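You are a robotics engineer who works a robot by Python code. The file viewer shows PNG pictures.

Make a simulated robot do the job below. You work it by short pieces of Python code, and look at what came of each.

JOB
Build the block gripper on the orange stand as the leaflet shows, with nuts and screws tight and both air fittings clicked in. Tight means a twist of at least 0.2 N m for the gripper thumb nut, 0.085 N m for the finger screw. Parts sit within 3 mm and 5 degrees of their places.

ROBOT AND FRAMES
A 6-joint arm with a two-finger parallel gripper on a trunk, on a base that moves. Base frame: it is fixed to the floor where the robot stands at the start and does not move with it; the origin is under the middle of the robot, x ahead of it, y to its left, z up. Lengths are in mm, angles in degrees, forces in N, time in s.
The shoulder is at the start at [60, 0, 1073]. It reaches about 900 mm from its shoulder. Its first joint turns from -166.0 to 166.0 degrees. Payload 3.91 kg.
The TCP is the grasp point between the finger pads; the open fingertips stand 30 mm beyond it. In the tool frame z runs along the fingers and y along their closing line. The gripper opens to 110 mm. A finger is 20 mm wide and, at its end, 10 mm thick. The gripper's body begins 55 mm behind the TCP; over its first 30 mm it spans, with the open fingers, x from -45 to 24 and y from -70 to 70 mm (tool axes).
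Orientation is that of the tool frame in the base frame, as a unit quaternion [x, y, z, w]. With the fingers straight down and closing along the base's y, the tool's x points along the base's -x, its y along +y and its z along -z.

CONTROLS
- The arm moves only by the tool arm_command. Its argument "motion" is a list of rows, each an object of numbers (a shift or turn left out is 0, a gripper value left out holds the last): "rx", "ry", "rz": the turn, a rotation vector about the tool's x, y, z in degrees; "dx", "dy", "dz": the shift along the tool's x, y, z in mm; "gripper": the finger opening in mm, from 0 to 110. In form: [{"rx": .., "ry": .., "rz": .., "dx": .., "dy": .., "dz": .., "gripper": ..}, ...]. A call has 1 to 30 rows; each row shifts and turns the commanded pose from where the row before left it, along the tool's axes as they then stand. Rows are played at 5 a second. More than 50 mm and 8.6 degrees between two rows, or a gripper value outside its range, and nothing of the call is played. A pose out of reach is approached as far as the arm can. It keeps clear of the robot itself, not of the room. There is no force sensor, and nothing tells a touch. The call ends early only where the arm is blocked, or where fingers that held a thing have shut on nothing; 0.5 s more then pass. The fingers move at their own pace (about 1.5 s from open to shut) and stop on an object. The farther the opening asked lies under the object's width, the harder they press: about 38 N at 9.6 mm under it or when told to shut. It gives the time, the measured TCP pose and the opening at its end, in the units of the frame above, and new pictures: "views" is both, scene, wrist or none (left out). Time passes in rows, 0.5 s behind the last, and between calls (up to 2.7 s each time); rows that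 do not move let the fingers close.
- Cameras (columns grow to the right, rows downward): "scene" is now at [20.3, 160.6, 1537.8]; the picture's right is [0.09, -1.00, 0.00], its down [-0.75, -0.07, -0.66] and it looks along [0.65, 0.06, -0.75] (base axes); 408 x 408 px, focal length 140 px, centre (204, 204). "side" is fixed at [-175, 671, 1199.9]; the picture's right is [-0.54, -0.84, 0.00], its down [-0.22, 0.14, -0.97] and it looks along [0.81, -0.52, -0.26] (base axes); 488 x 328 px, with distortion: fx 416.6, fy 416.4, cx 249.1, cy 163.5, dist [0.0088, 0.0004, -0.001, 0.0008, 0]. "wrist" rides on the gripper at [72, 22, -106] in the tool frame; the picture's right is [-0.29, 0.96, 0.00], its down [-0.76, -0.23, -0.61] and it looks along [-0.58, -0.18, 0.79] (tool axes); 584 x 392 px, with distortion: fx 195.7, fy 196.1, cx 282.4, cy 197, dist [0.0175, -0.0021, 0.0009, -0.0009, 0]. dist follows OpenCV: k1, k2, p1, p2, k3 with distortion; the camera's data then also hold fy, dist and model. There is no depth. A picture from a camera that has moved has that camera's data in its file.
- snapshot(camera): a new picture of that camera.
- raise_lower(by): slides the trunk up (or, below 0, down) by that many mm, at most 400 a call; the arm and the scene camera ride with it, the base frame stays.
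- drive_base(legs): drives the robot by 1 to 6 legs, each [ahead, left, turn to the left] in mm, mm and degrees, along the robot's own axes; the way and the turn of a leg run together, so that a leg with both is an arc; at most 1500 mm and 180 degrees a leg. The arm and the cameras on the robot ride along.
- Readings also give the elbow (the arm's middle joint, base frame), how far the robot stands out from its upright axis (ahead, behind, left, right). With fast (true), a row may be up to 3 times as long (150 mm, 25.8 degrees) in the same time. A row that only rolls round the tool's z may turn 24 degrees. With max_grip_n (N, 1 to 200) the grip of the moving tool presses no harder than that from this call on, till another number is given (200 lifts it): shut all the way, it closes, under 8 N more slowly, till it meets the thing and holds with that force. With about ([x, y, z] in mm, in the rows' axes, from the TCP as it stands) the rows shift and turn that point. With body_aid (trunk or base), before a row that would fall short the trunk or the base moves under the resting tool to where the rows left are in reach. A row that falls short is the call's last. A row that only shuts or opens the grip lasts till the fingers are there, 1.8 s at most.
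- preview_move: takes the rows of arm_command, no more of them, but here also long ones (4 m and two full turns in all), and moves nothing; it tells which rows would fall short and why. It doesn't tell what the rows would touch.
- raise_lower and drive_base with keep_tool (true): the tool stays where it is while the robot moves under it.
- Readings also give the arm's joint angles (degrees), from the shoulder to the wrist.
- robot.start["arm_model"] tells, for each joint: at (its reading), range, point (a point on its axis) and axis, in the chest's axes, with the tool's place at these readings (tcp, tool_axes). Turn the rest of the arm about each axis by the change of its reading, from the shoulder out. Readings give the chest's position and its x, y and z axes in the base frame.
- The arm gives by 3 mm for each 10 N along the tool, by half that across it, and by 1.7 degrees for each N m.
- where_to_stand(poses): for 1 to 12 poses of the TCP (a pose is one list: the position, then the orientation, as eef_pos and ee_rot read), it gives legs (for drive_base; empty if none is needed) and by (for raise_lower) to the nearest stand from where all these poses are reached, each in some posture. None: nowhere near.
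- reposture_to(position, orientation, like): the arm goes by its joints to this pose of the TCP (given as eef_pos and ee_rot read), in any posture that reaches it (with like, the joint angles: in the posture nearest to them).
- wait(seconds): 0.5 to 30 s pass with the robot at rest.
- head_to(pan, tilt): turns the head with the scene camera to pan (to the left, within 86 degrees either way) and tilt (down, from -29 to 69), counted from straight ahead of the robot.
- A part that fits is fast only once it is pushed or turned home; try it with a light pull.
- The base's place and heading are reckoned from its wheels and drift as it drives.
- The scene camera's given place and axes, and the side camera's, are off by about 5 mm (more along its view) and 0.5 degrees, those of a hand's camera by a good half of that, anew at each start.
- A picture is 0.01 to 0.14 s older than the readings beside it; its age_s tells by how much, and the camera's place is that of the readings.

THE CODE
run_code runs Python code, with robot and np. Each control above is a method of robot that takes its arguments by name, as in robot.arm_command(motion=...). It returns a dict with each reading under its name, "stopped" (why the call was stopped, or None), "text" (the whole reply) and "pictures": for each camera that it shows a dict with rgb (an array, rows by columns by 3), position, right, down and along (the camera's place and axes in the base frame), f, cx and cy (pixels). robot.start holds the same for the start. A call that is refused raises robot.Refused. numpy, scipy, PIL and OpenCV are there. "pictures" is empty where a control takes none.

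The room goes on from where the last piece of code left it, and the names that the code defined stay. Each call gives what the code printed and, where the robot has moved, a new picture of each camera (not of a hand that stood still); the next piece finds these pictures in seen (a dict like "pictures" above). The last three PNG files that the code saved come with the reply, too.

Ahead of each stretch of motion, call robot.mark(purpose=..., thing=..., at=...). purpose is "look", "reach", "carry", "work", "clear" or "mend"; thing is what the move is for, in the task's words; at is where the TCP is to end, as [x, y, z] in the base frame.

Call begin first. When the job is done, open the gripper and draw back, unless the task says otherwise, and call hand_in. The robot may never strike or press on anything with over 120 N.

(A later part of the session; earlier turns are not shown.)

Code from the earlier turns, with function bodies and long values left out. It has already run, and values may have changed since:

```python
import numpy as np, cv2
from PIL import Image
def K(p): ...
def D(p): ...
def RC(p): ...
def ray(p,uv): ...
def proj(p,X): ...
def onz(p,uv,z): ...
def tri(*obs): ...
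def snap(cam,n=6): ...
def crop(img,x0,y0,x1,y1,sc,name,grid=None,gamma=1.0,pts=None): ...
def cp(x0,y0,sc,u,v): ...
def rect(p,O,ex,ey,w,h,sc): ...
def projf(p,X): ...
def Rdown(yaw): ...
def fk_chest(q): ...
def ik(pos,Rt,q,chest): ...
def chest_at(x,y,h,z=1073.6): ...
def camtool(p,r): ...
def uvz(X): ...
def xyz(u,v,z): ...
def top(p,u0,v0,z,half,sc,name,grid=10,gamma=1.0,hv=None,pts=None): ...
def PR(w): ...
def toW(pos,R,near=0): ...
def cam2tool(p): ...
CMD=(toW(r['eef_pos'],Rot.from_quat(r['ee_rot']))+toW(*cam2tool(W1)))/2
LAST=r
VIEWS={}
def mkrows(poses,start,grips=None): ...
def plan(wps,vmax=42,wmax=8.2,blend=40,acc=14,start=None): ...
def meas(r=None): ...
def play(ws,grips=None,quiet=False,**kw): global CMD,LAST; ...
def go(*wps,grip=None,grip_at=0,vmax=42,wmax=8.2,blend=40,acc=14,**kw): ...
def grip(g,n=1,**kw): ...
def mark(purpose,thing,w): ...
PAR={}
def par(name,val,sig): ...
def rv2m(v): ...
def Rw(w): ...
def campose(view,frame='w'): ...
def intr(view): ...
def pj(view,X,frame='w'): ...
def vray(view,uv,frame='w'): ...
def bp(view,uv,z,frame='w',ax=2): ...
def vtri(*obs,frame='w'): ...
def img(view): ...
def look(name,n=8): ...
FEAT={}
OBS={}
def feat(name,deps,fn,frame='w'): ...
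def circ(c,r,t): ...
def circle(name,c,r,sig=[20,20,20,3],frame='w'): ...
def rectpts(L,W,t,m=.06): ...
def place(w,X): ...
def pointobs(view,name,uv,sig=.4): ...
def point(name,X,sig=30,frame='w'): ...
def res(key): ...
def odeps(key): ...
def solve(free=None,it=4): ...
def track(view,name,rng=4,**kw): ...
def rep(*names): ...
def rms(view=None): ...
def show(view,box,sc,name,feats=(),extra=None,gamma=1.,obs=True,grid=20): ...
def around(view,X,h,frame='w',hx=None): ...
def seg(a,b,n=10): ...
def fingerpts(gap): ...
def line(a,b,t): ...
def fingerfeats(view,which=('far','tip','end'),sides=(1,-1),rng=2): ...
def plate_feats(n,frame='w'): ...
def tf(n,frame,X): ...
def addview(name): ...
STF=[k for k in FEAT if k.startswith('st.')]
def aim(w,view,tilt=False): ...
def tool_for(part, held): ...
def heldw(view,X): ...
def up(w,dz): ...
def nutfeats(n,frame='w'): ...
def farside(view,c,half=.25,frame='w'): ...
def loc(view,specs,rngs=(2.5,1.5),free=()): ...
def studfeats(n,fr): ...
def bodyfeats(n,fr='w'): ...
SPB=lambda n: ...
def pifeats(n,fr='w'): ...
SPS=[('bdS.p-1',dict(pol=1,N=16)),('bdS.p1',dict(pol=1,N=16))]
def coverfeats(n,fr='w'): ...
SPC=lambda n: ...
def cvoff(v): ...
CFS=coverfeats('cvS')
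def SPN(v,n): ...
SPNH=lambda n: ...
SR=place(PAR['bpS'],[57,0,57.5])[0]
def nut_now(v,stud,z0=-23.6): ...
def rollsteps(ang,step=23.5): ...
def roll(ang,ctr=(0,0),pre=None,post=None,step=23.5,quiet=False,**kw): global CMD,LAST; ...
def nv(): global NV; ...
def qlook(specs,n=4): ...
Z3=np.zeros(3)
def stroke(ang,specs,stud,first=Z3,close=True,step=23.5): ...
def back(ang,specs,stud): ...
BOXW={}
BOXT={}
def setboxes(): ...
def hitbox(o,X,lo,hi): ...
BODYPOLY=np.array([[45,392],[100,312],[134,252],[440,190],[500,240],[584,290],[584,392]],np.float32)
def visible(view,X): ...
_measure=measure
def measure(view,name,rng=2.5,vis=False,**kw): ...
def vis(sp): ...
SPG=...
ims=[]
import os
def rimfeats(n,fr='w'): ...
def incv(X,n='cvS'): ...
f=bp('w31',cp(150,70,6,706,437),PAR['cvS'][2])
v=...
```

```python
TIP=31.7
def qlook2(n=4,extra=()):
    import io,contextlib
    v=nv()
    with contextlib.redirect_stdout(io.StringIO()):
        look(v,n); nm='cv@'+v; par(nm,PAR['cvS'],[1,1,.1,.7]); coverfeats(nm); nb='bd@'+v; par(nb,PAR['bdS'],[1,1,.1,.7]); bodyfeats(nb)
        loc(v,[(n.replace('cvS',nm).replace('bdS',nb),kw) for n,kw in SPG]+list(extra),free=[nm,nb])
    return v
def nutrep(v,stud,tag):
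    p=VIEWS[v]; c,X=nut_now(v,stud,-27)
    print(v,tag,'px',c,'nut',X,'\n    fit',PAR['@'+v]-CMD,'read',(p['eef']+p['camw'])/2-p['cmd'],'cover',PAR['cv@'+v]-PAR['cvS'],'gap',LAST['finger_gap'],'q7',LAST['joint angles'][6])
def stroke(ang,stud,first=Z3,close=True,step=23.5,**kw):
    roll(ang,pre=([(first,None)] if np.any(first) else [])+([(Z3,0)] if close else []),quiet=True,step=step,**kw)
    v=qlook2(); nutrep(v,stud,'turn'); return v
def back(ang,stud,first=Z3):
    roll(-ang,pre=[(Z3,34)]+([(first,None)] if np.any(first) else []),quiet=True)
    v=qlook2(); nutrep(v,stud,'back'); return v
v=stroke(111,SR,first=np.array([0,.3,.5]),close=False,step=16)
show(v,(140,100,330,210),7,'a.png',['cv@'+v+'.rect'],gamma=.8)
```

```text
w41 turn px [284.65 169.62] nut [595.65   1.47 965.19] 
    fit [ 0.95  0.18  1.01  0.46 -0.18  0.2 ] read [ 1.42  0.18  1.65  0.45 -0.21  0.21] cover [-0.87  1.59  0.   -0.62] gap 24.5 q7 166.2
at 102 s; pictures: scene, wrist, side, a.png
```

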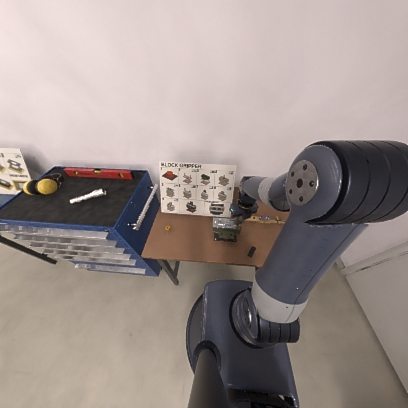

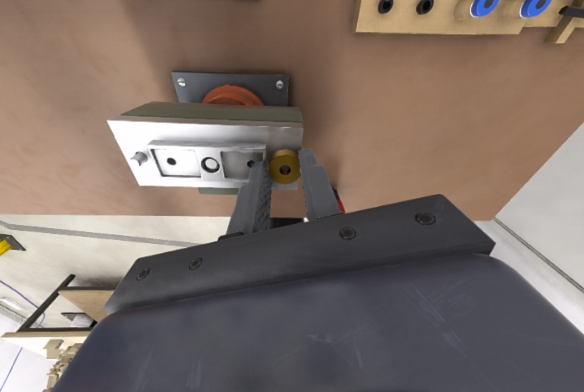

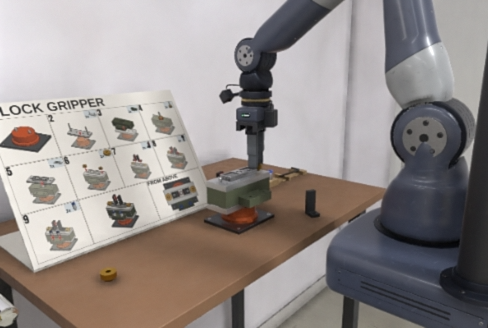

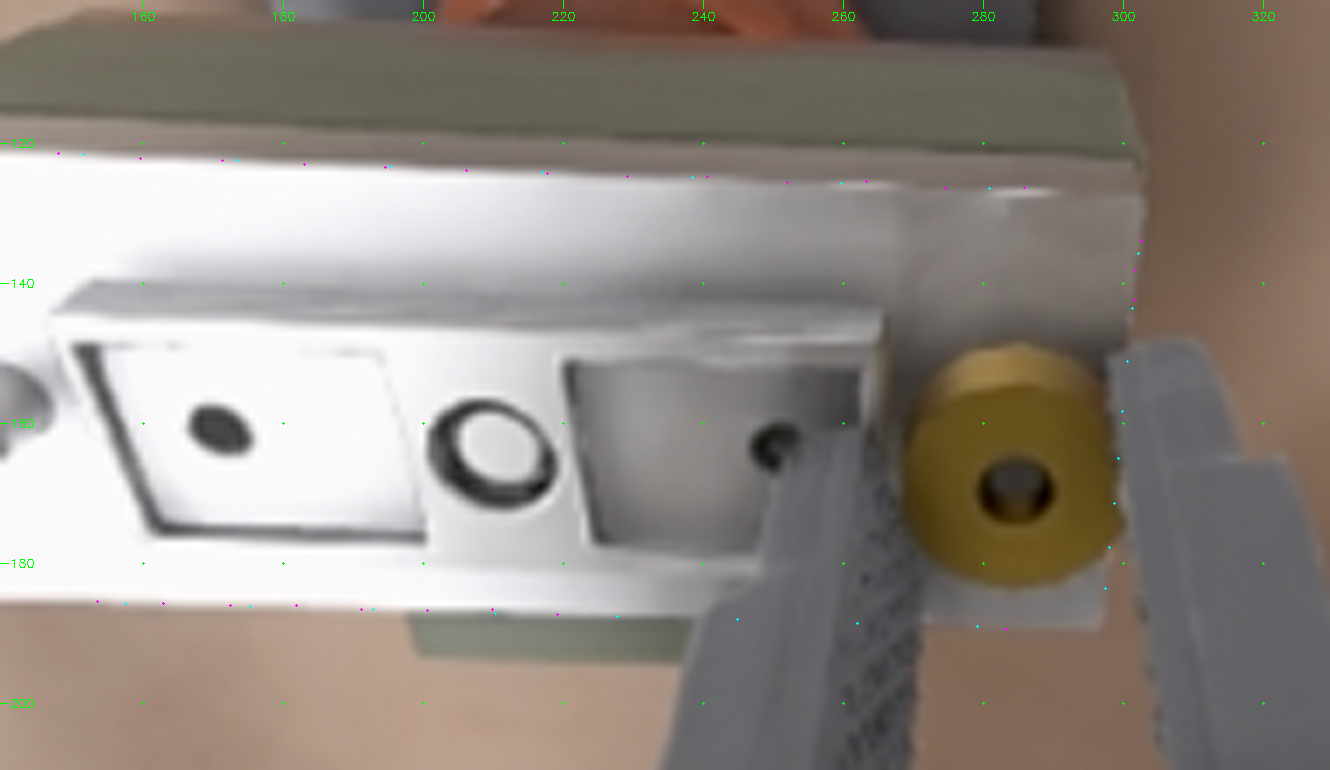

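```python
v=back(86,SR,first=np.array([0,0,1.0]))
print(PAR['@'+v], PAR['cv@'+v])
show(v,(230,100,340,210),8,'a.png',['cv@'+v+'.rect'],gamma=.8)
```

```text
w42 back px [281.19 167.06] nut [594.35   0.85 961.57] 
    fit [ 1.45 -0.68  0.49  0.31 -0.03  0.01] read [ 0.93 -0.46  0.74  0.34 -0.05  0.1 ] cover [-0.43  1.3  -0.06 -0.85] gap 33.7 q7 80.5
[596.45   1.07 991.29 -75.69  -0.03   0.01] [594.63  58.99 948.35  89.52]
at 105 s; pictures: scene, wrist, side, a.png
```

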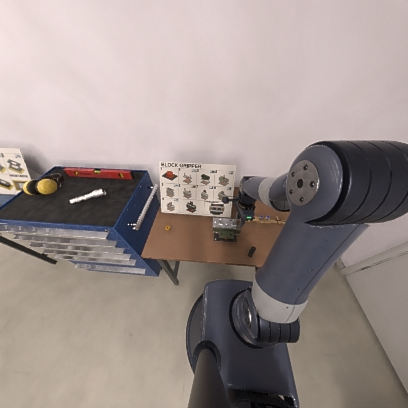

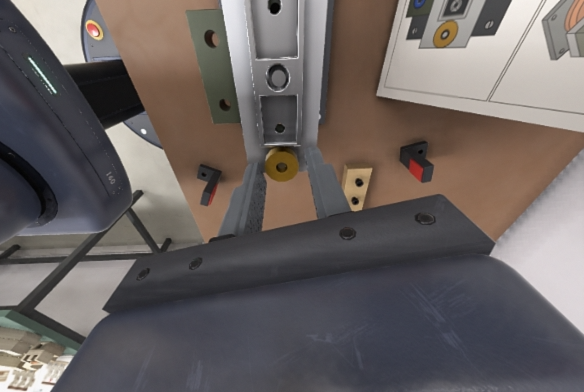

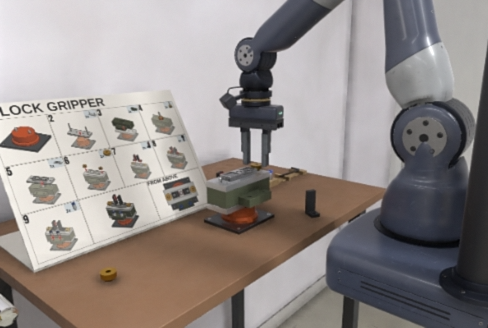

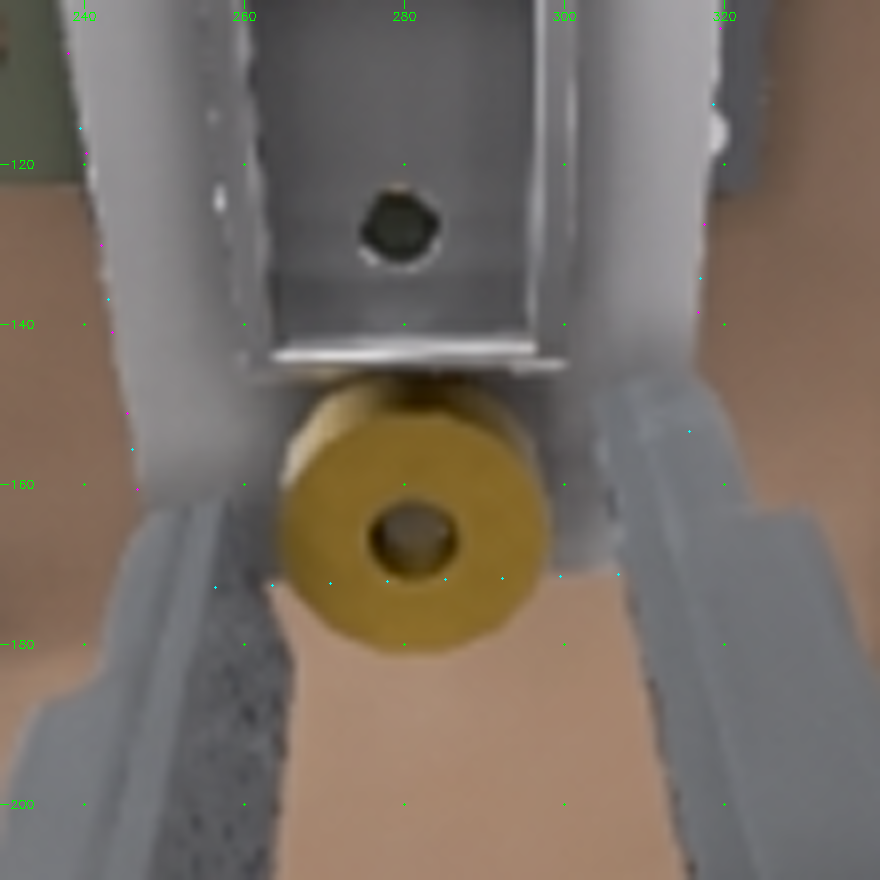

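```python
d=np.array([594.95,-1.3,986.9])-PAR['@'+v][:3]
roll(32,ctr=(-3,0),pre=[(d*[1,1,0],None),(d*[0,0,1],None),(Z3,None),(Z3,0)],step=8,quiet=True,max_grip_n=200)
va=qlook2(); nutrep(va,SR,'tight')
show(va,(230,100,340,210),8,'a.png',['cv@'+va+'.rect'],gamma=.8)
```

```text
w43 tight px [283.23 167.93] nut [594.54   1.52 963.03] 
    fit [ 2.    0.13  0.79  0.98 -0.08 -0.1 ] read [ 2.14  0.42  1.17  1.   -0.13 -0.12] cover [-0.1   1.44  0.02 -0.89] gap 23.1 q7 111.8
at 107 s; pictures: scene, wrist, side, a.png
```

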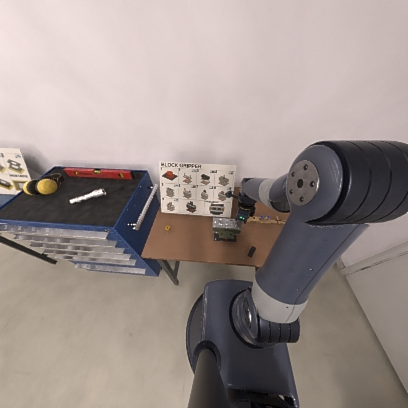

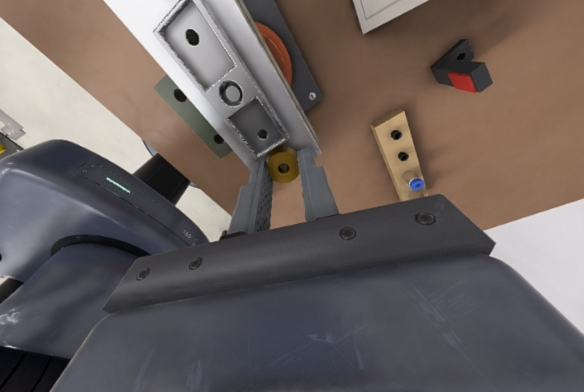

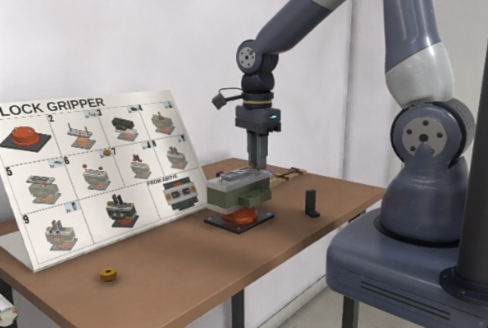

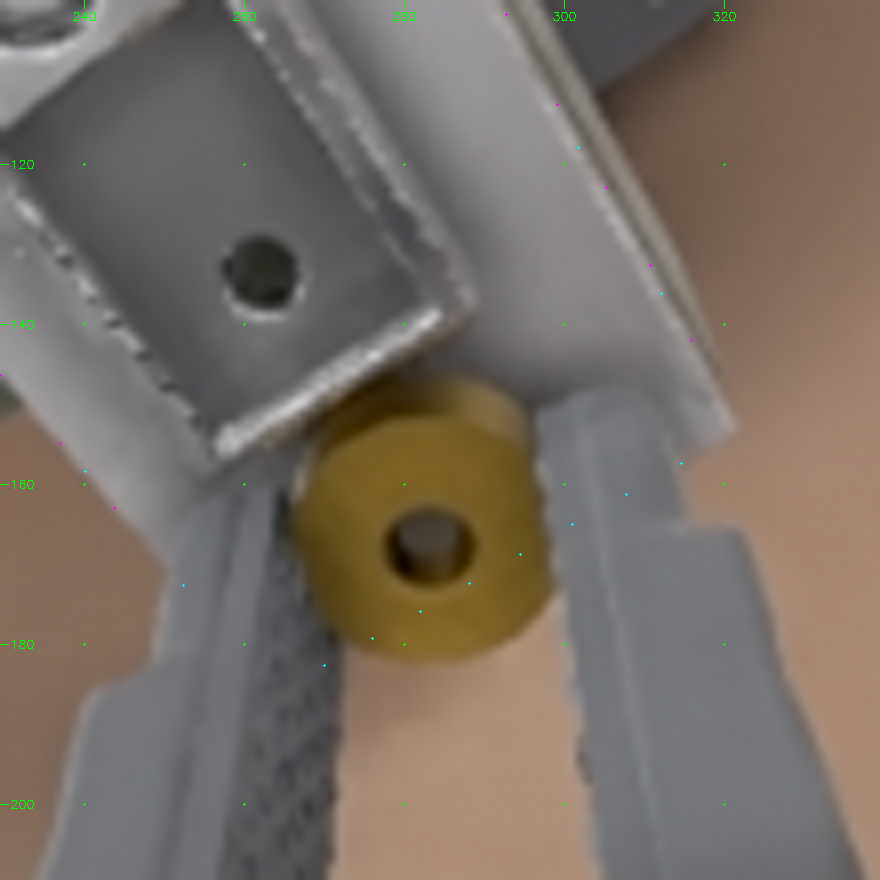

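```python
mark('clear','thumb nut',up(CMD,10))
play([CMD.copy(),up(CMD,3),up(CMD,10)],[36,None,None],quiet=True)
vb=qlook2(); nutrep(vb,SR,'open'); print('spring-back deg',PAR['@'+va][3]-PAR['@'+vb][3],'-> N m',(PAR['@'+va][3]-PAR['@'+vb][3])/1.7)
```

```text
w44 open px [282.57 170.7 ] nut [594.05   1.9  978.59] 
    fit [ 1.22 -0.72  0.29 -0.11 -0.1  -0.11] read [ 1.56 -0.53  0.27 -0.13 -0.09 -0.14] cover [-0.59  1.03 -0.02 -0.72] gap 36.4 q7 112.8
spring-back deg 1.0905782488896278 -> N m 0.6415166169938987
at 109 s; pictures: scene, wrist, side
```

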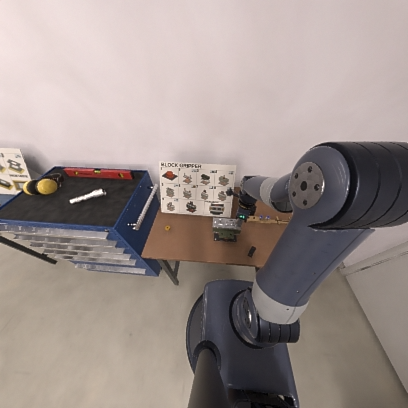

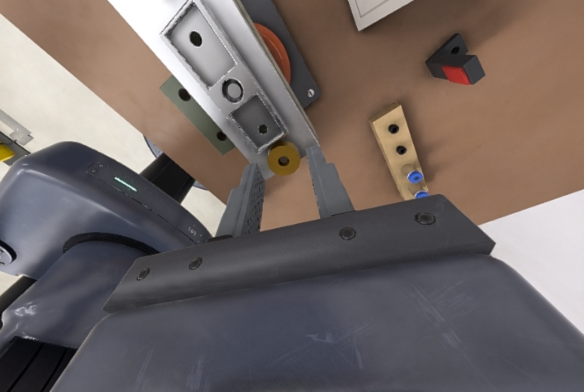

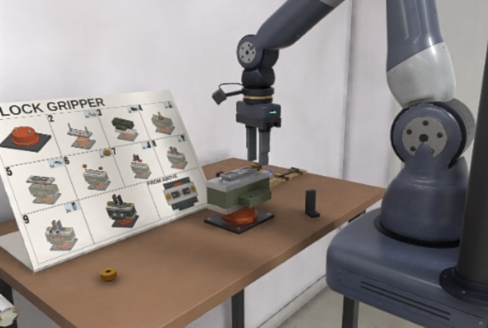

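```python
n=PAR['nL']; mark('reach','second thumb nut',[n[0],n[1],889])
go([594,15,1008,-104],[590,200,1005,-35],[n[0],n[1],945,33],[n[0],n[1],904,35],grip=42,blend=40,acc=12,vmax=38)
v=nv(); look(v); loc(v,SPN(v,'nL')); print(PAR['@'+v],n)
show(v,(200,90,360,220),5,'a.png',['nL.o','nL.i'])
```

```text
t 113.2 cmd [593.37 377.66 904.    35.     0.     0.  ] err [ 1.36 -1.46  0.3  -0.08 -0.05 -0.1 ] gap 42.1 q [-48.8, 52.5, 0.0, 70.3, 0.1, 57.1, 13.7] trunk [-513.0, 77.0]
w45 eef-cmd [ 1.36 -1.46  0.3  -0.08 -0.05 -0.1 ] cam-cmd [ 2.42 -2.5   0.76  0.08  0.   -0.1 ]
w45 true-cmd [ 1.97 -1.84  0.33 -0.   -0.02 -0.06]
{('w45', 'nL.o'): (0.12, 24), ('w45', 'nL.i'): (0.1, 16)}
[595.34 375.82 904.33  35.    -0.02  -0.06] [593.37 377.66 863.31]
at 113 s; pictures: scene, wrist, side, a.png
```

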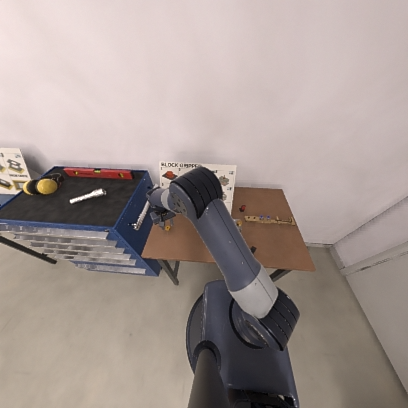

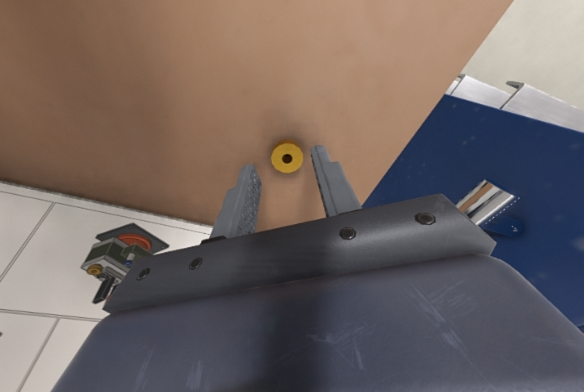

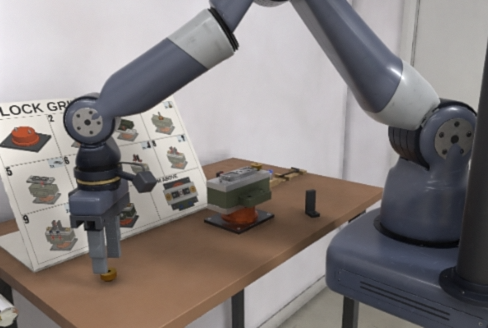

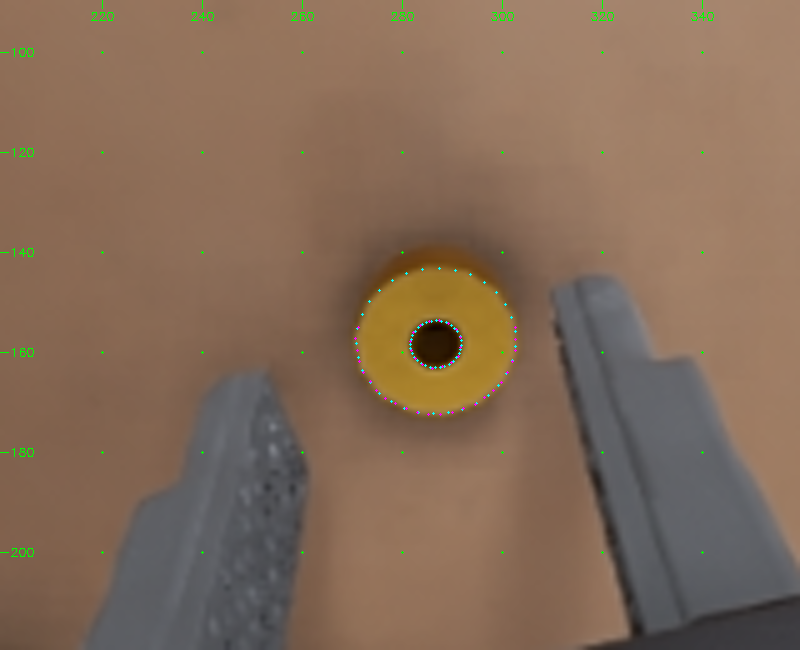

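```python
go(aim([n[0],n[1],n[2]+24.5,35],v),grip=34,acc=6)
grip(0,1,max_grip_n=25)
v=nv(); look(v); par('nH2',[0,0,-24.5],[3,.15,1.]); nutfeats('nH2','t')
loc(v,[('nH2.o',dict(tr=[(-.08,.1),(.35,.72)])),('nH2.i',dict(pol=1,N=16))],free=['nH2']); rep('nH2')
# the stack has turned a little on its pins: start a fresh pose for it
par('cvA',PAR['cvS']+[-.55,1.25,0,-.75],[.5,.5,.1,.3]); CFA=coverfeats('cvA'); rimfeats('cvA')
par('bdA',PAR['bdS']+[0,.6,0,-.75],[.7,.7,.1,.5]); BFA=bodyfeats('bdA')
SPA=[(n.replace('cvS','cvA').replace('bdS','bdA'),kw) for n,kw in SPG if not n.startswith('nL')]
par('nRA',[594.2,1.7,963.1],[1,1,1]); nutfeats('nRA'); BOXW['nutR']=(np.r_[594.2,1.7,948,0],np.array([-12,-12,0]),np.array([12,12,14]))
SL=np.array([594.4,115.7,957.8])
if 22<LAST['finger_gap']<27:
    T=tool_for([SL[0],SL[1],SL[2]+15,150],np.r_[PAR['nH2'],0]); mark('carry','second thumb nut',T); c0=CMD.copy()
    go([c0[0],c0[1],930,40],[592,200,1035,125],up(T,27),acc=10,vmax=36,blend=50)
    v=nv(); look(v); loc(v,SPA+vis([('nRA.o',{}),('nRA.i',dict(pol=1,N=16))]),free=['cvA','bdA','nRA']); rep('cvA','bdA','nRA')
    show(v,(240,80,400,200),8,'a.png',CFA+['nH2.o','nH2.i','nRA.o','nRA.i'],extra=pj(v,circ(SL,3.3,np.arange(12)/12)))
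```

```text
t 114.2 cmd [591.4  379.49 887.48  35.     0.     0.  ] err [ 0.01 -0.88 -0.08 -0.09  0.    0.  ] gap 34.3 q [-49.2, 54.2, 0.0, 70.6, 0.1, 55.3, 14.1] trunk [-513.0, 77.0]
t 115.2 cmd [591.4  379.49 887.48  35.     0.     0.  ] err [ 0.54 -2.83 -0.58 -0.09  0.31  0.1 ] gap 24.2 q [-49.2, 54.2, 0.0, 70.5, 0.0, 55.5, 14.1] trunk [-513.0, 77.0]
w46 eef-cmd [ 0.54 -2.83 -0.58 -0.09  0.31  0.1 ] cam-cmd [ 0.44 -3.01  0.45  0.13  0.29 -0.03]
w46 true-cmd [ 0.35 -2.04 -0.06  0.01  0.21  0.03]
{('w46', 'nH2.o'): (0.35, 22), ('w46', 'nH2.i'): (0.17, 16)}
nH2 [  0.47   0.08 -24.33] +- [0.23 0.08 0.43]
t 119.1 cmd [ 594.84  115.53 1024.13  150.      0.      0.  ] err [-0.73  0.85 -0.33  0.01  0.11  0.01] gap 24.2 q [-22.4, 21.2, 0.0, 98.6, -0.1, 60.1, -127.7] trunk [-513.0, 77.0]
w47 eef-cmd [-0.73  0.85 -0.33  0.01  0.11  0.01] cam-cmd [-0.77 -0.61  0.36  0.12  0.18  0.05]
w47 true-cmd [-1.02  0.03 -0.04  0.03  0.06 -0.04]
{('w47', 'cvA.rect'): (0.19, 35), ('w47', 'cvA.c'): (0.55, 19), ('w47', 'cvA.t1'): (0.21, 20), ('w47', 'cvA.t-1'): (0.27, 20), ('w47', 'bdA.p-1'): (0.38, 16), ('w47', 'bdA.p1'): (0.31, 16), ('w47', 'st.b11'): (0.24, 16), ('w47', 'st.b1-1'): (0.19, 6), ('w47', 'nRA.o'): (0.23, 29), ('w47', 'nRA.i'): (0.26, 16)}
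cvA [594.29  58.8  948.41  89.48] +- [0.16 0.15 0.1  0.1 ]
bdA [595.67  58.04 937.37  89.45] +- [0.16 0.21 0.1  0.2 ]
nRA [594.34   1.4  963.37] +- [0.23 0.23 0.47]
at 119 s; pictures: scene, wrist, side, a.png
```

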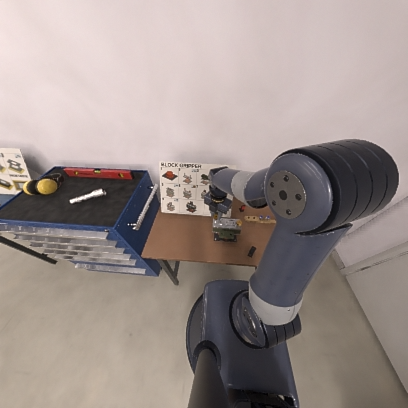

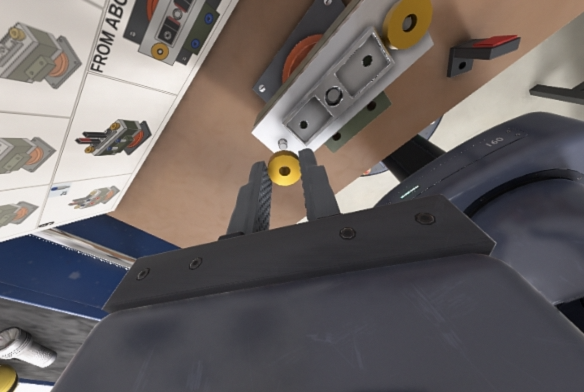

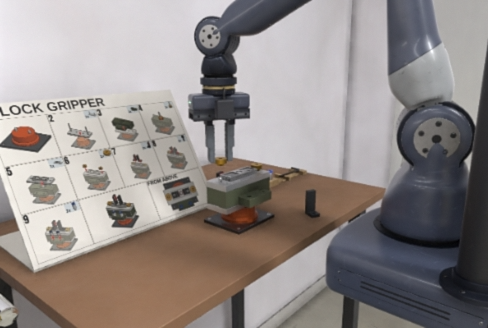

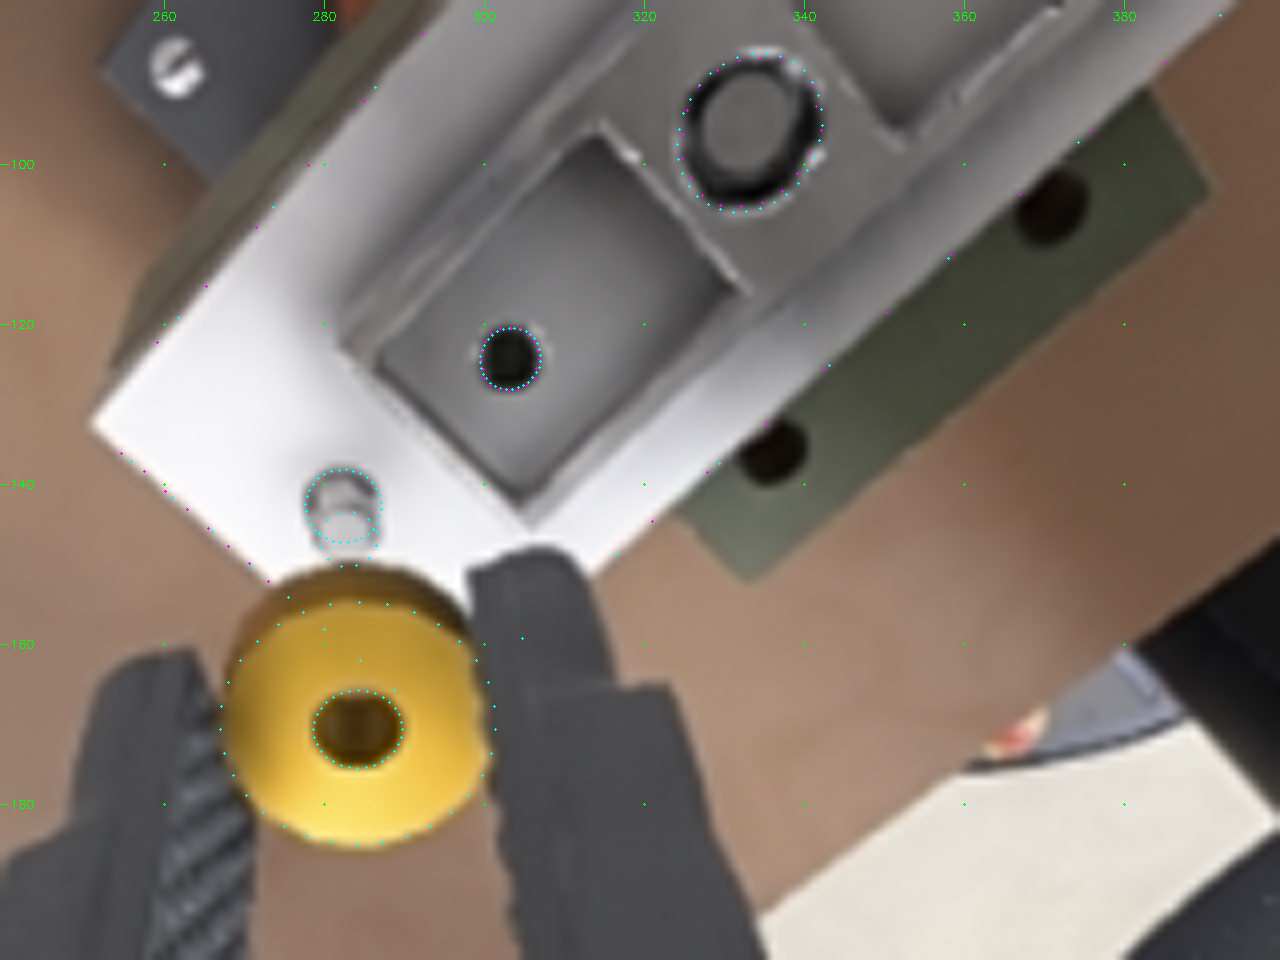

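```python
SL=np.array([594.7,115.35,957.5])
T=tool_for([SL[0],SL[1],968.7,150],np.r_[PAR['nH2'],0]); c=aim(T,v)
go(up(c,20),up(c,7),acc=6,blend=8)
SPA2=SPA+vis([('nRA.o',{}),('nRA.i',dict(pol=1,N=16))])
v=qlook(SPA2); e=SL-heldw(v,PAR['nH2']-[0,0,15]); print(e,PAR['@'+v]-CMD)
if np.hypot(*e[:2])<1.5:
    c=aim(T,v); go(up(c,5.5),up(c,-2.2),vmax=2.5,acc=2,blend=1)
    v=qlook(SPA2); print(nut_now(v,SL),PAR['@'+v]-CMD)
show(v,(240,100,360,200),7,'a.png',CFA+['nH2.o','nH2.i'])
```

```text
t 120.1 cmd [ 596.16  115.15 1000.07  149.97    0.      0.  ] err [ 0.44 -1.14  0.63  0.04  0.13 -0.1 ] gap 24.2 q [-22.0, 23.8, 0.0, 99.8, -0.1, 56.3, -128.0] trunk [-513.0, 77.0]
[-1.9   1.31 -4.17] [ 0.92 -1.22  0.93 -0.   -0.01 -0.09]
at 120 s; pictures: scene, wrist, side, a.png
```

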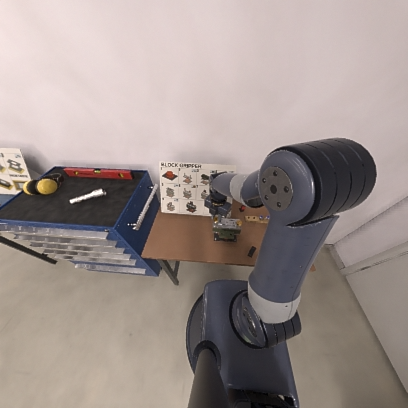

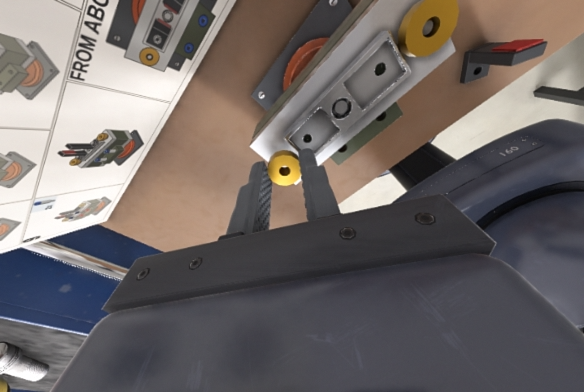

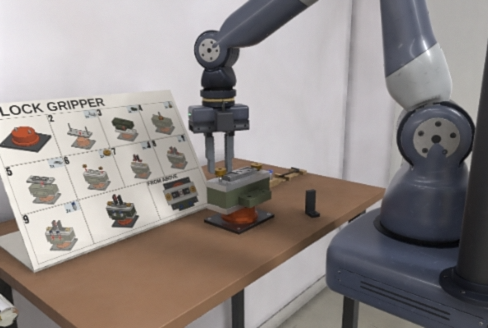

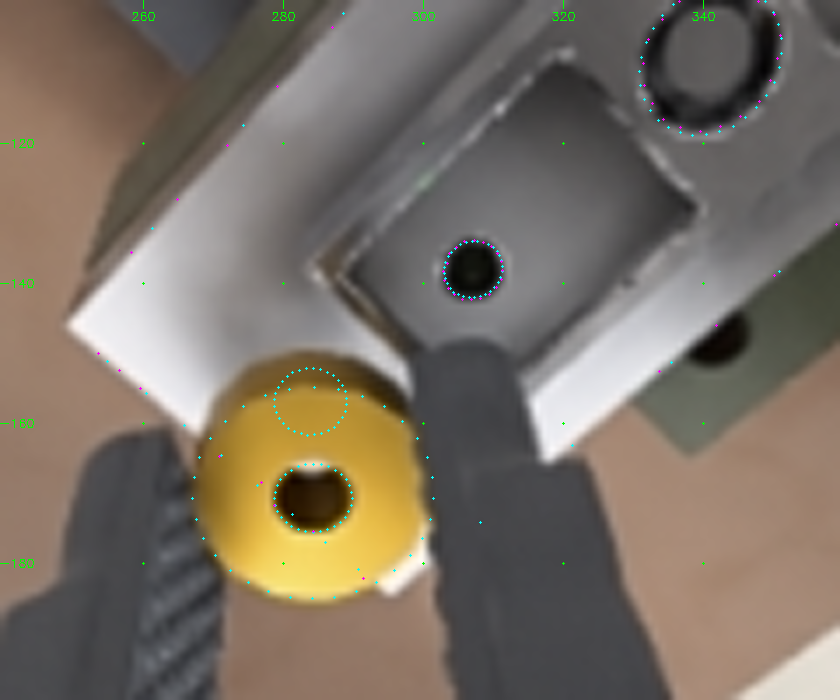

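```python
BOXT['nut']=([-15,-14,22],[15,14,34])
c=aim(T,v); go(up(c,5.7))
v=qlook(SPA2); e=SL-heldw(v,PAR['nH2']-[0,0,15]); print(e,PAR['@'+v]-CMD)
if np.hypot(*e[:2])<1.0:
    c=aim(T,v); go(up(c,4.5),up(c,-2.2),vmax=2.5,acc=2,blend=1)
    v=qlook(SPA2); print(nut_now(v,SL),PAR['@'+v]-CMD,heldw(v,PAR['nH2']))
show(v,(240,100,360,200),7,'a.png',CFA+['nH2.o','nH2.i'])
```

```text
t 120.6 cmd [594.22 116.41 997.8  150.     0.     0.  ] err [ 0.09 -1.04  0.6   0.01  0.23  0.02] gap 24.2 q [-22.3, 24.0, 0.0, 100.2, -0.2, 55.7, -127.6] trunk [-513.0, 77.0]
[-0.23 -0.39 -1.62] [ 1.09 -0.8   0.64 -0.04  0.1   0.01]
t 121.7 cmd [594.05 115.99 990.18 150.04   0.     0.  ] err [-0.24  1.43  3.62 -0.02  0.23  0.02] gap 24.4 q [-22.2, 24.5, 0.0, 100.7, -0.1, 54.7, -127.8] trunk [-513.0, 77.0]
(array([284.12, 170.46]), array([594.8 , 115.45, 967.8 ])) [ 1.33 -1.03  3.   -0.39  0.09  0.03] [594.98 115.12 968.85]
at 122 s; pictures: scene, wrist, side, a.png
```

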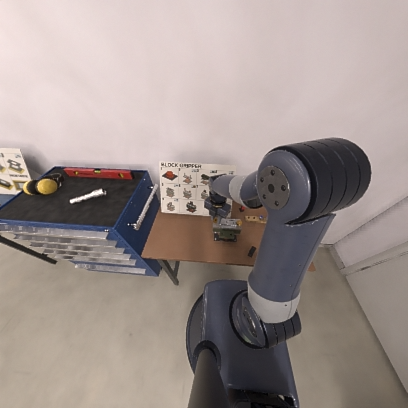

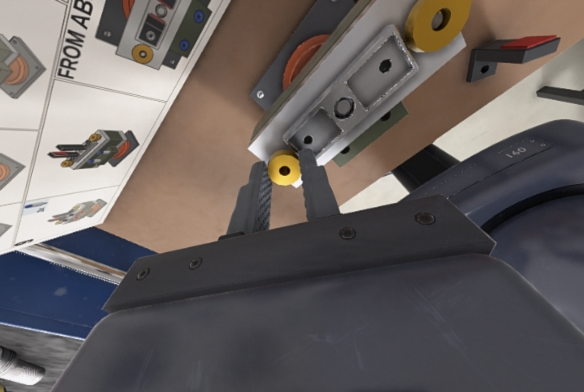

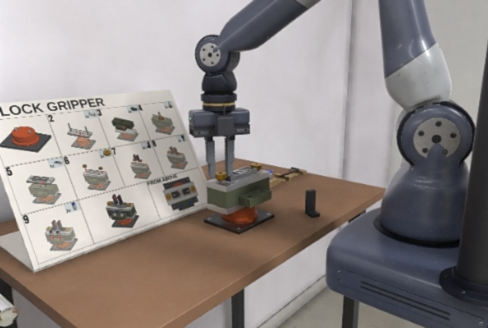

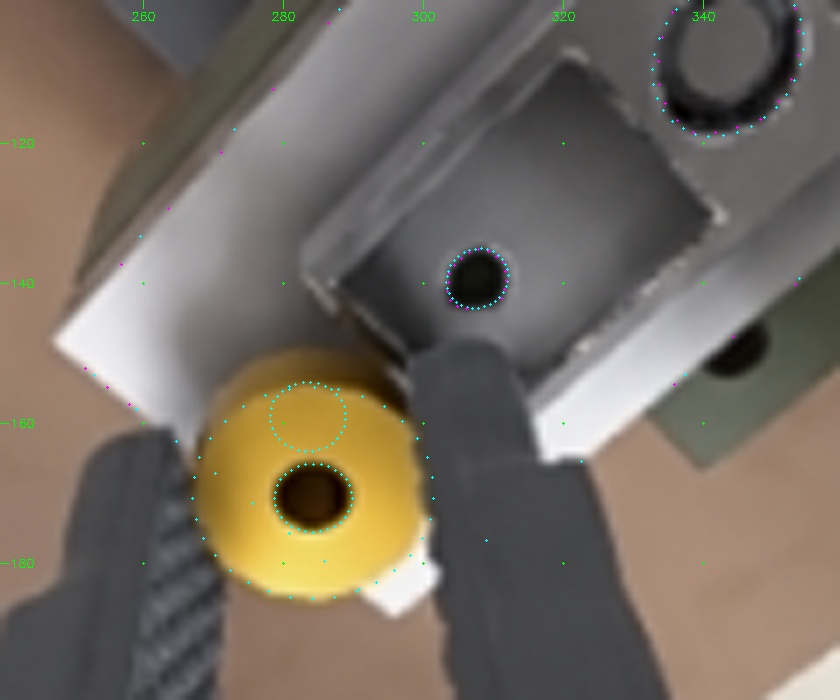

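```python
mark('work','second thumb nut',CMD)
def nrep(tag,stud):
    v=qlook(SPA2); p=VIEWS[v]; c,X=nut_now(v,stud,-26)
    print(v,tag,'nut',X,'true',PAR['@'+v][:4],'fit',PAR['@'+v]-CMD,'read',(p['eef']+p['camw'])/2-p['cmd'],'gap',LAST['finger_gap'],'q7',LAST['joint angles'][6]); return v,X
roll(295,ctr=PAR['nH2'][:2],step=20,quiet=True); v,X=nrep('turn',SL)
d=np.array([593.7,116.2,991.2])-CMD[:3]
roll(-334,pre=[(d*[0,0,1],35),(d*[1,1,0],None),(Z3,None)],quiet=True); v,X=nrep('back',SL)
show(v,(240,100,360,200),7,'a.png',CFA)
```

```text
w51 turn nut [594.62 115.59 968.12] true [ 594.84  115.89  992.59 -145.3 ] fit [ 0.89 -0.59  2.41 -0.33 -0.08 -0.08] read [ 0.93 -0.63  2.79 -0.44 -0.15 -0.17] gap 24.3 q7 167.9
w52 back nut [594.72 115.55 967.44] true [595.45 115.61 993.28 189.1 ] fit [ 1.75 -0.59  2.08  0.06 -0.02 -0.19] read [ 0.92 -0.64  1.57  0.3   0.07 -0.03] gap 34.7 q7 -167.1
at 130 s; pictures: scene, wrist, side, a.png
```

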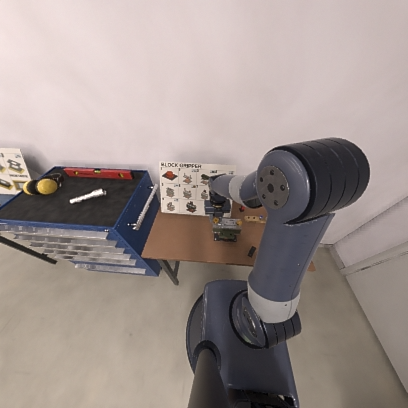

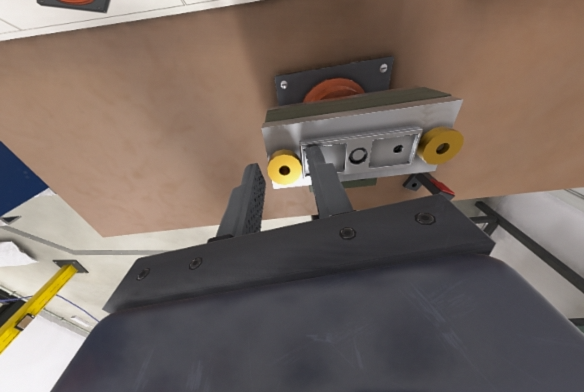

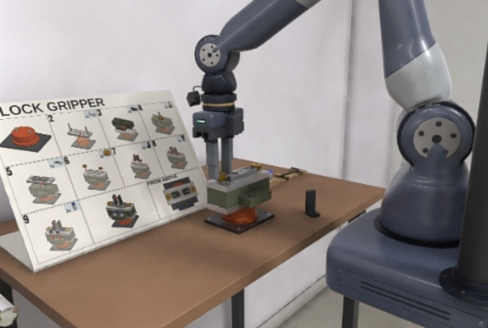

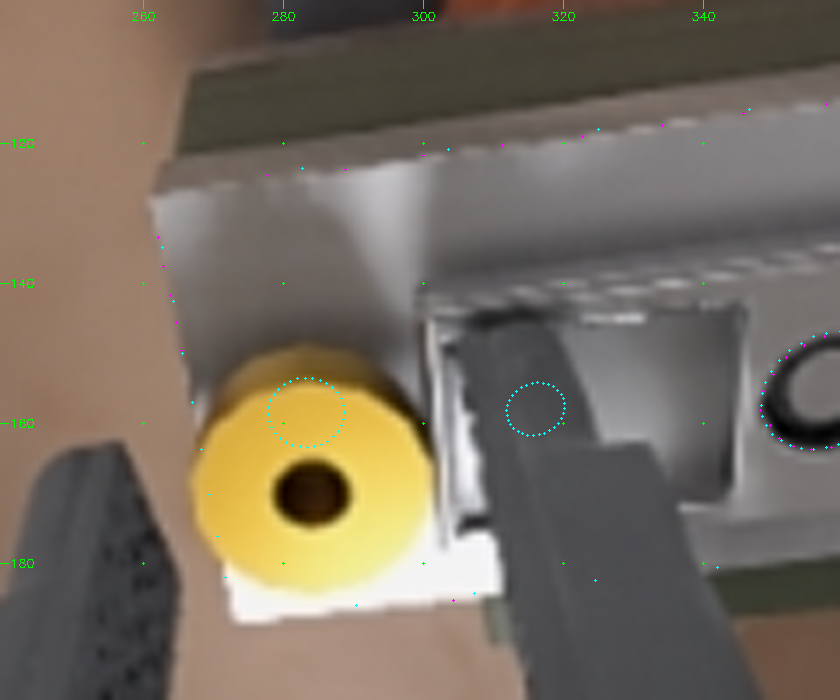

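```python
for k in range(3):
    d=np.array([SL[0],SL[1]+.1,max(991.7,X[2]+25)])-PAR['@'+v][:3]; d=np.clip(d*.8,-1.2,1.2)
    roll(334,pre=[(d,None),(Z3,0)],quiet=True); v,X=nrep('turn',SL)
    roll(-334,pre=[(Z3,35)],quiet=True); v,X=nrep('back',SL)
show(v,(240,100,360,200),7,'a.png',CFA)
```

```text
w53 turn nut [594.69 115.38 966.55] true [ 594.74  115.41  990.76 -144.84] fit [ 1.63 -0.67  0.23  0.12 -0.09  0.11] read [ 1.48  0.25  0.34  0.02 -0.14  0.06] gap 23.2 q7 166.9
w54 back nut [594.72 115.51 966.62] true [594.31 114.95 992.22 188.85] fit [ 1.21 -1.12  1.69 -0.18 -0.24 -0.16] read [ 1.15 -1.13  2.32  0.01 -0.24 -0.04] gap 35.5 q7 -166.9
w55 turn nut [594.59 115.65 966.15] true [ 594.27  115.65  990.77 -144.82] fit [ 0.86 -0.82  0.65  0.14  0.01 -0.05] read [ 0.78 -0.75  0.5  -0.1  -0.11 -0.15] gap 24.9 q7 167.5
w56 back nut [594.72 115.51 965.89] true [594.92 116.02 992.09 189.04] fit [ 1.5  -0.45  1.98  0.   -0.19 -0.19] read [ 0.91 -0.04  1.87  0.33 -0.2  -0.12] gap 34.8 q7 -167.0
w57 turn nut [594.62 115.56 964.81] true [ 594.23  115.55  990.13 -144.82] fit [ 0.99 -0.46  0.33  0.15 -0.24  0.02] read [ 1.27  0.   -0.07  0.15 -0.33 -0.02] gap 24.0 q7 167.2
w58 back nut [594.72 115.51 964.68] true [594.99 116.68 991.02 188.87] fit [ 1.75  0.67  1.22 -0.17 -0.03 -0.35] read [ 1.4   0.6   1.3   0.15 -0.07 -0.27] gap 35.0 q7 -166.5
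at 156 s; pictures: scene, wrist, side, a.png
```

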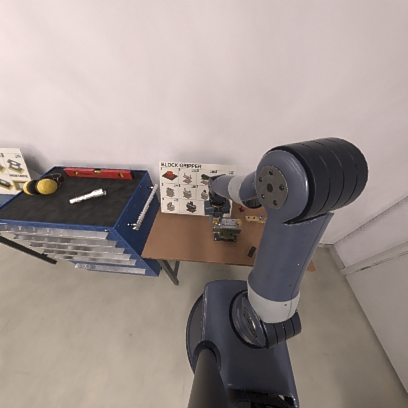

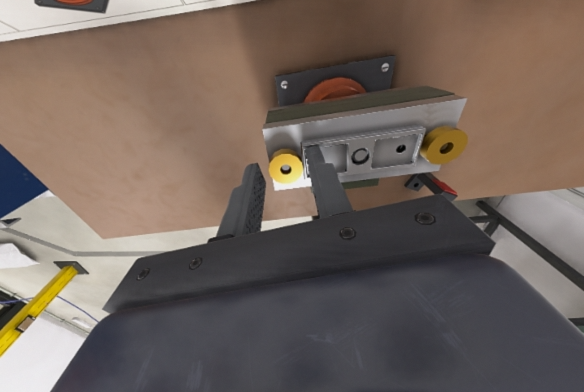

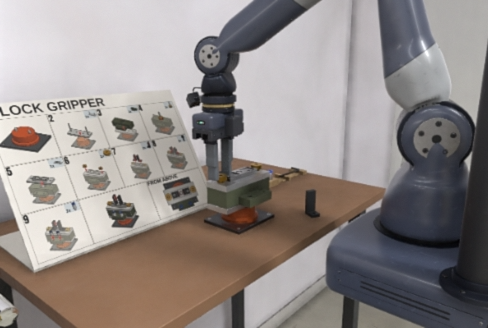

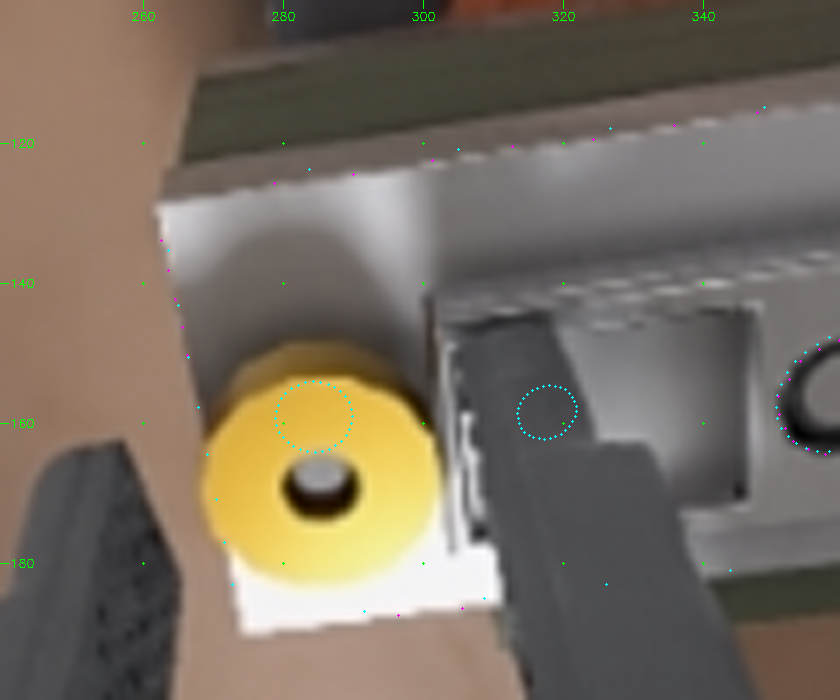

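```python
d=np.array([-.1,-.7,.4])
roll(334,pre=[(d,None),(Z3,0)],quiet=True,step=20,max_grip_n=200); v,X=nrep('turn',SL); va=v
show(v,(240,100,360,200),7,'a.png',CFA)
```

```text
w59 turn nut [594.64 115.5  966.06] true [ 594.61  116.21  990.99 -144.89] fit [ 1.47  0.89  0.79  0.08  0.44 -0.05] read [ 1.    0.86  1.26 -0.2   0.23  0.15] gap 23.3 q7 167.1
at 160 s; pictures: scene, wrist, side, a.png
```

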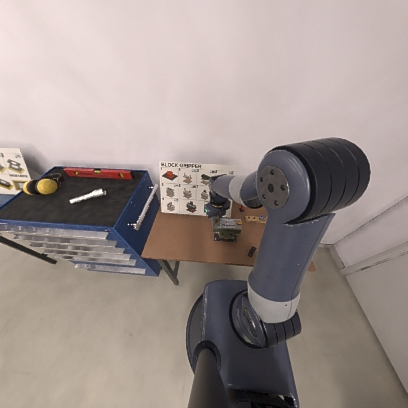

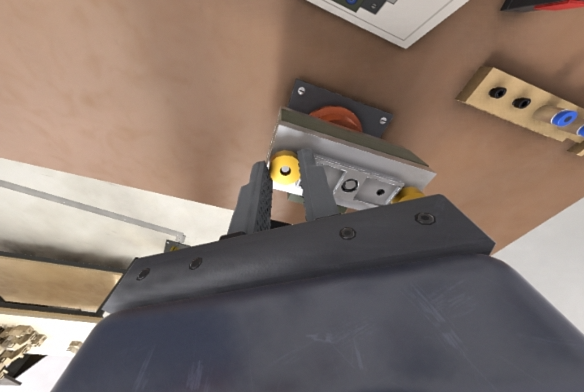

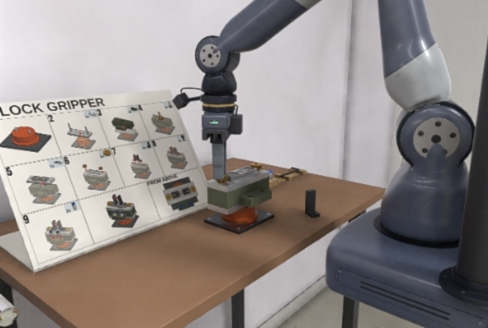

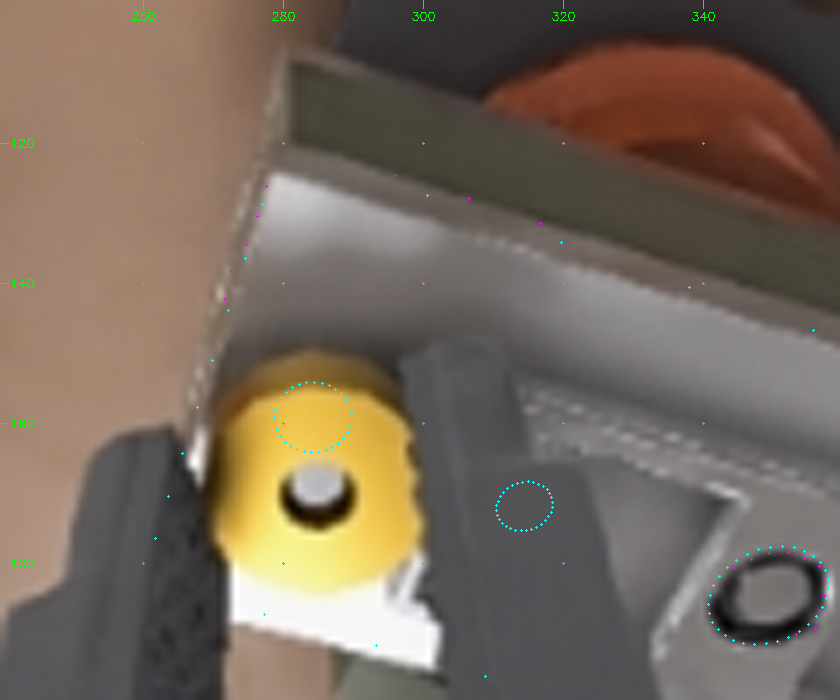

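```python
def fitasm(v,prior=None,rngs=(5,3,1.5),sig=[2,2,1.,2,1,1]):
    for k in [k for k in OBS if k[0]==v]: OBS.pop(k)
    addview(v); nm='cv@'+v; par(nm,np.r_[PAR['cvA'][:4] if prior is None else prior,0,0],sig); coverfeats(nm)
    sp=[(n.replace('cvA',nm),kw) for n,kw in SPA if not n.startswith('bd')]
    loc(v,[s for s in sp if not s[0].startswith('cv')])
    for rg in rngs:
        for n,kw in sp:
            if n.startswith('cv'): measure(v,n,rg if 'rect' in n else min(rg,2.5),**dict(kw,pol=-1 if 'rect' in n else 1))
        solve([nm,'@'+v])
    rms(v); rep(nm); print('true-cmd',PAR['@'+v]-VIEWS[v]['cmd']); return nm
nm=fitasm(va)
show(va,(250,60,460,220),6,'a.png',[nm+x for x in('.rect','.c','.t-1')]+STF[1:2])
a=img('w57.s')[160:240,195:285]; b=img(va+'.s')[160:240,195:285]
crop(np.hstack([a,b]),0,0,180,80,8,'b.png')
```

```text
w59 true-cmd [2.43 0.39 0.56 0.04 0.24 0.11]
{('w59', 'st.b11'): (0.22, 16), ('w59', 'st.b1-1'): (0.31, 16), ('w59', 'rack'): (0.36, 49)}
{('w59', 'st.b11'): (0.22, 16), ('w59', 'st.b1-1'): (0.32, 16), ('w59', 'rack'): (0.36, 49), ('w59', 'cv@w59.rect'): (0.21, 26), ('w59', 'cv@w59.c'): (0.29, 11), ('w59', 'cv@w59.t-1'): (0.22, 20)}
cv@w59 [594.32  57.95 948.03  91.27   0.15   0.06] +- [0.21 0.23 0.36 0.14 0.27 0.5 ]
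true-cmd [2.44 0.4  0.59 0.04 0.24 0.12]
at 160 s; pictures: a.png, b.png
```

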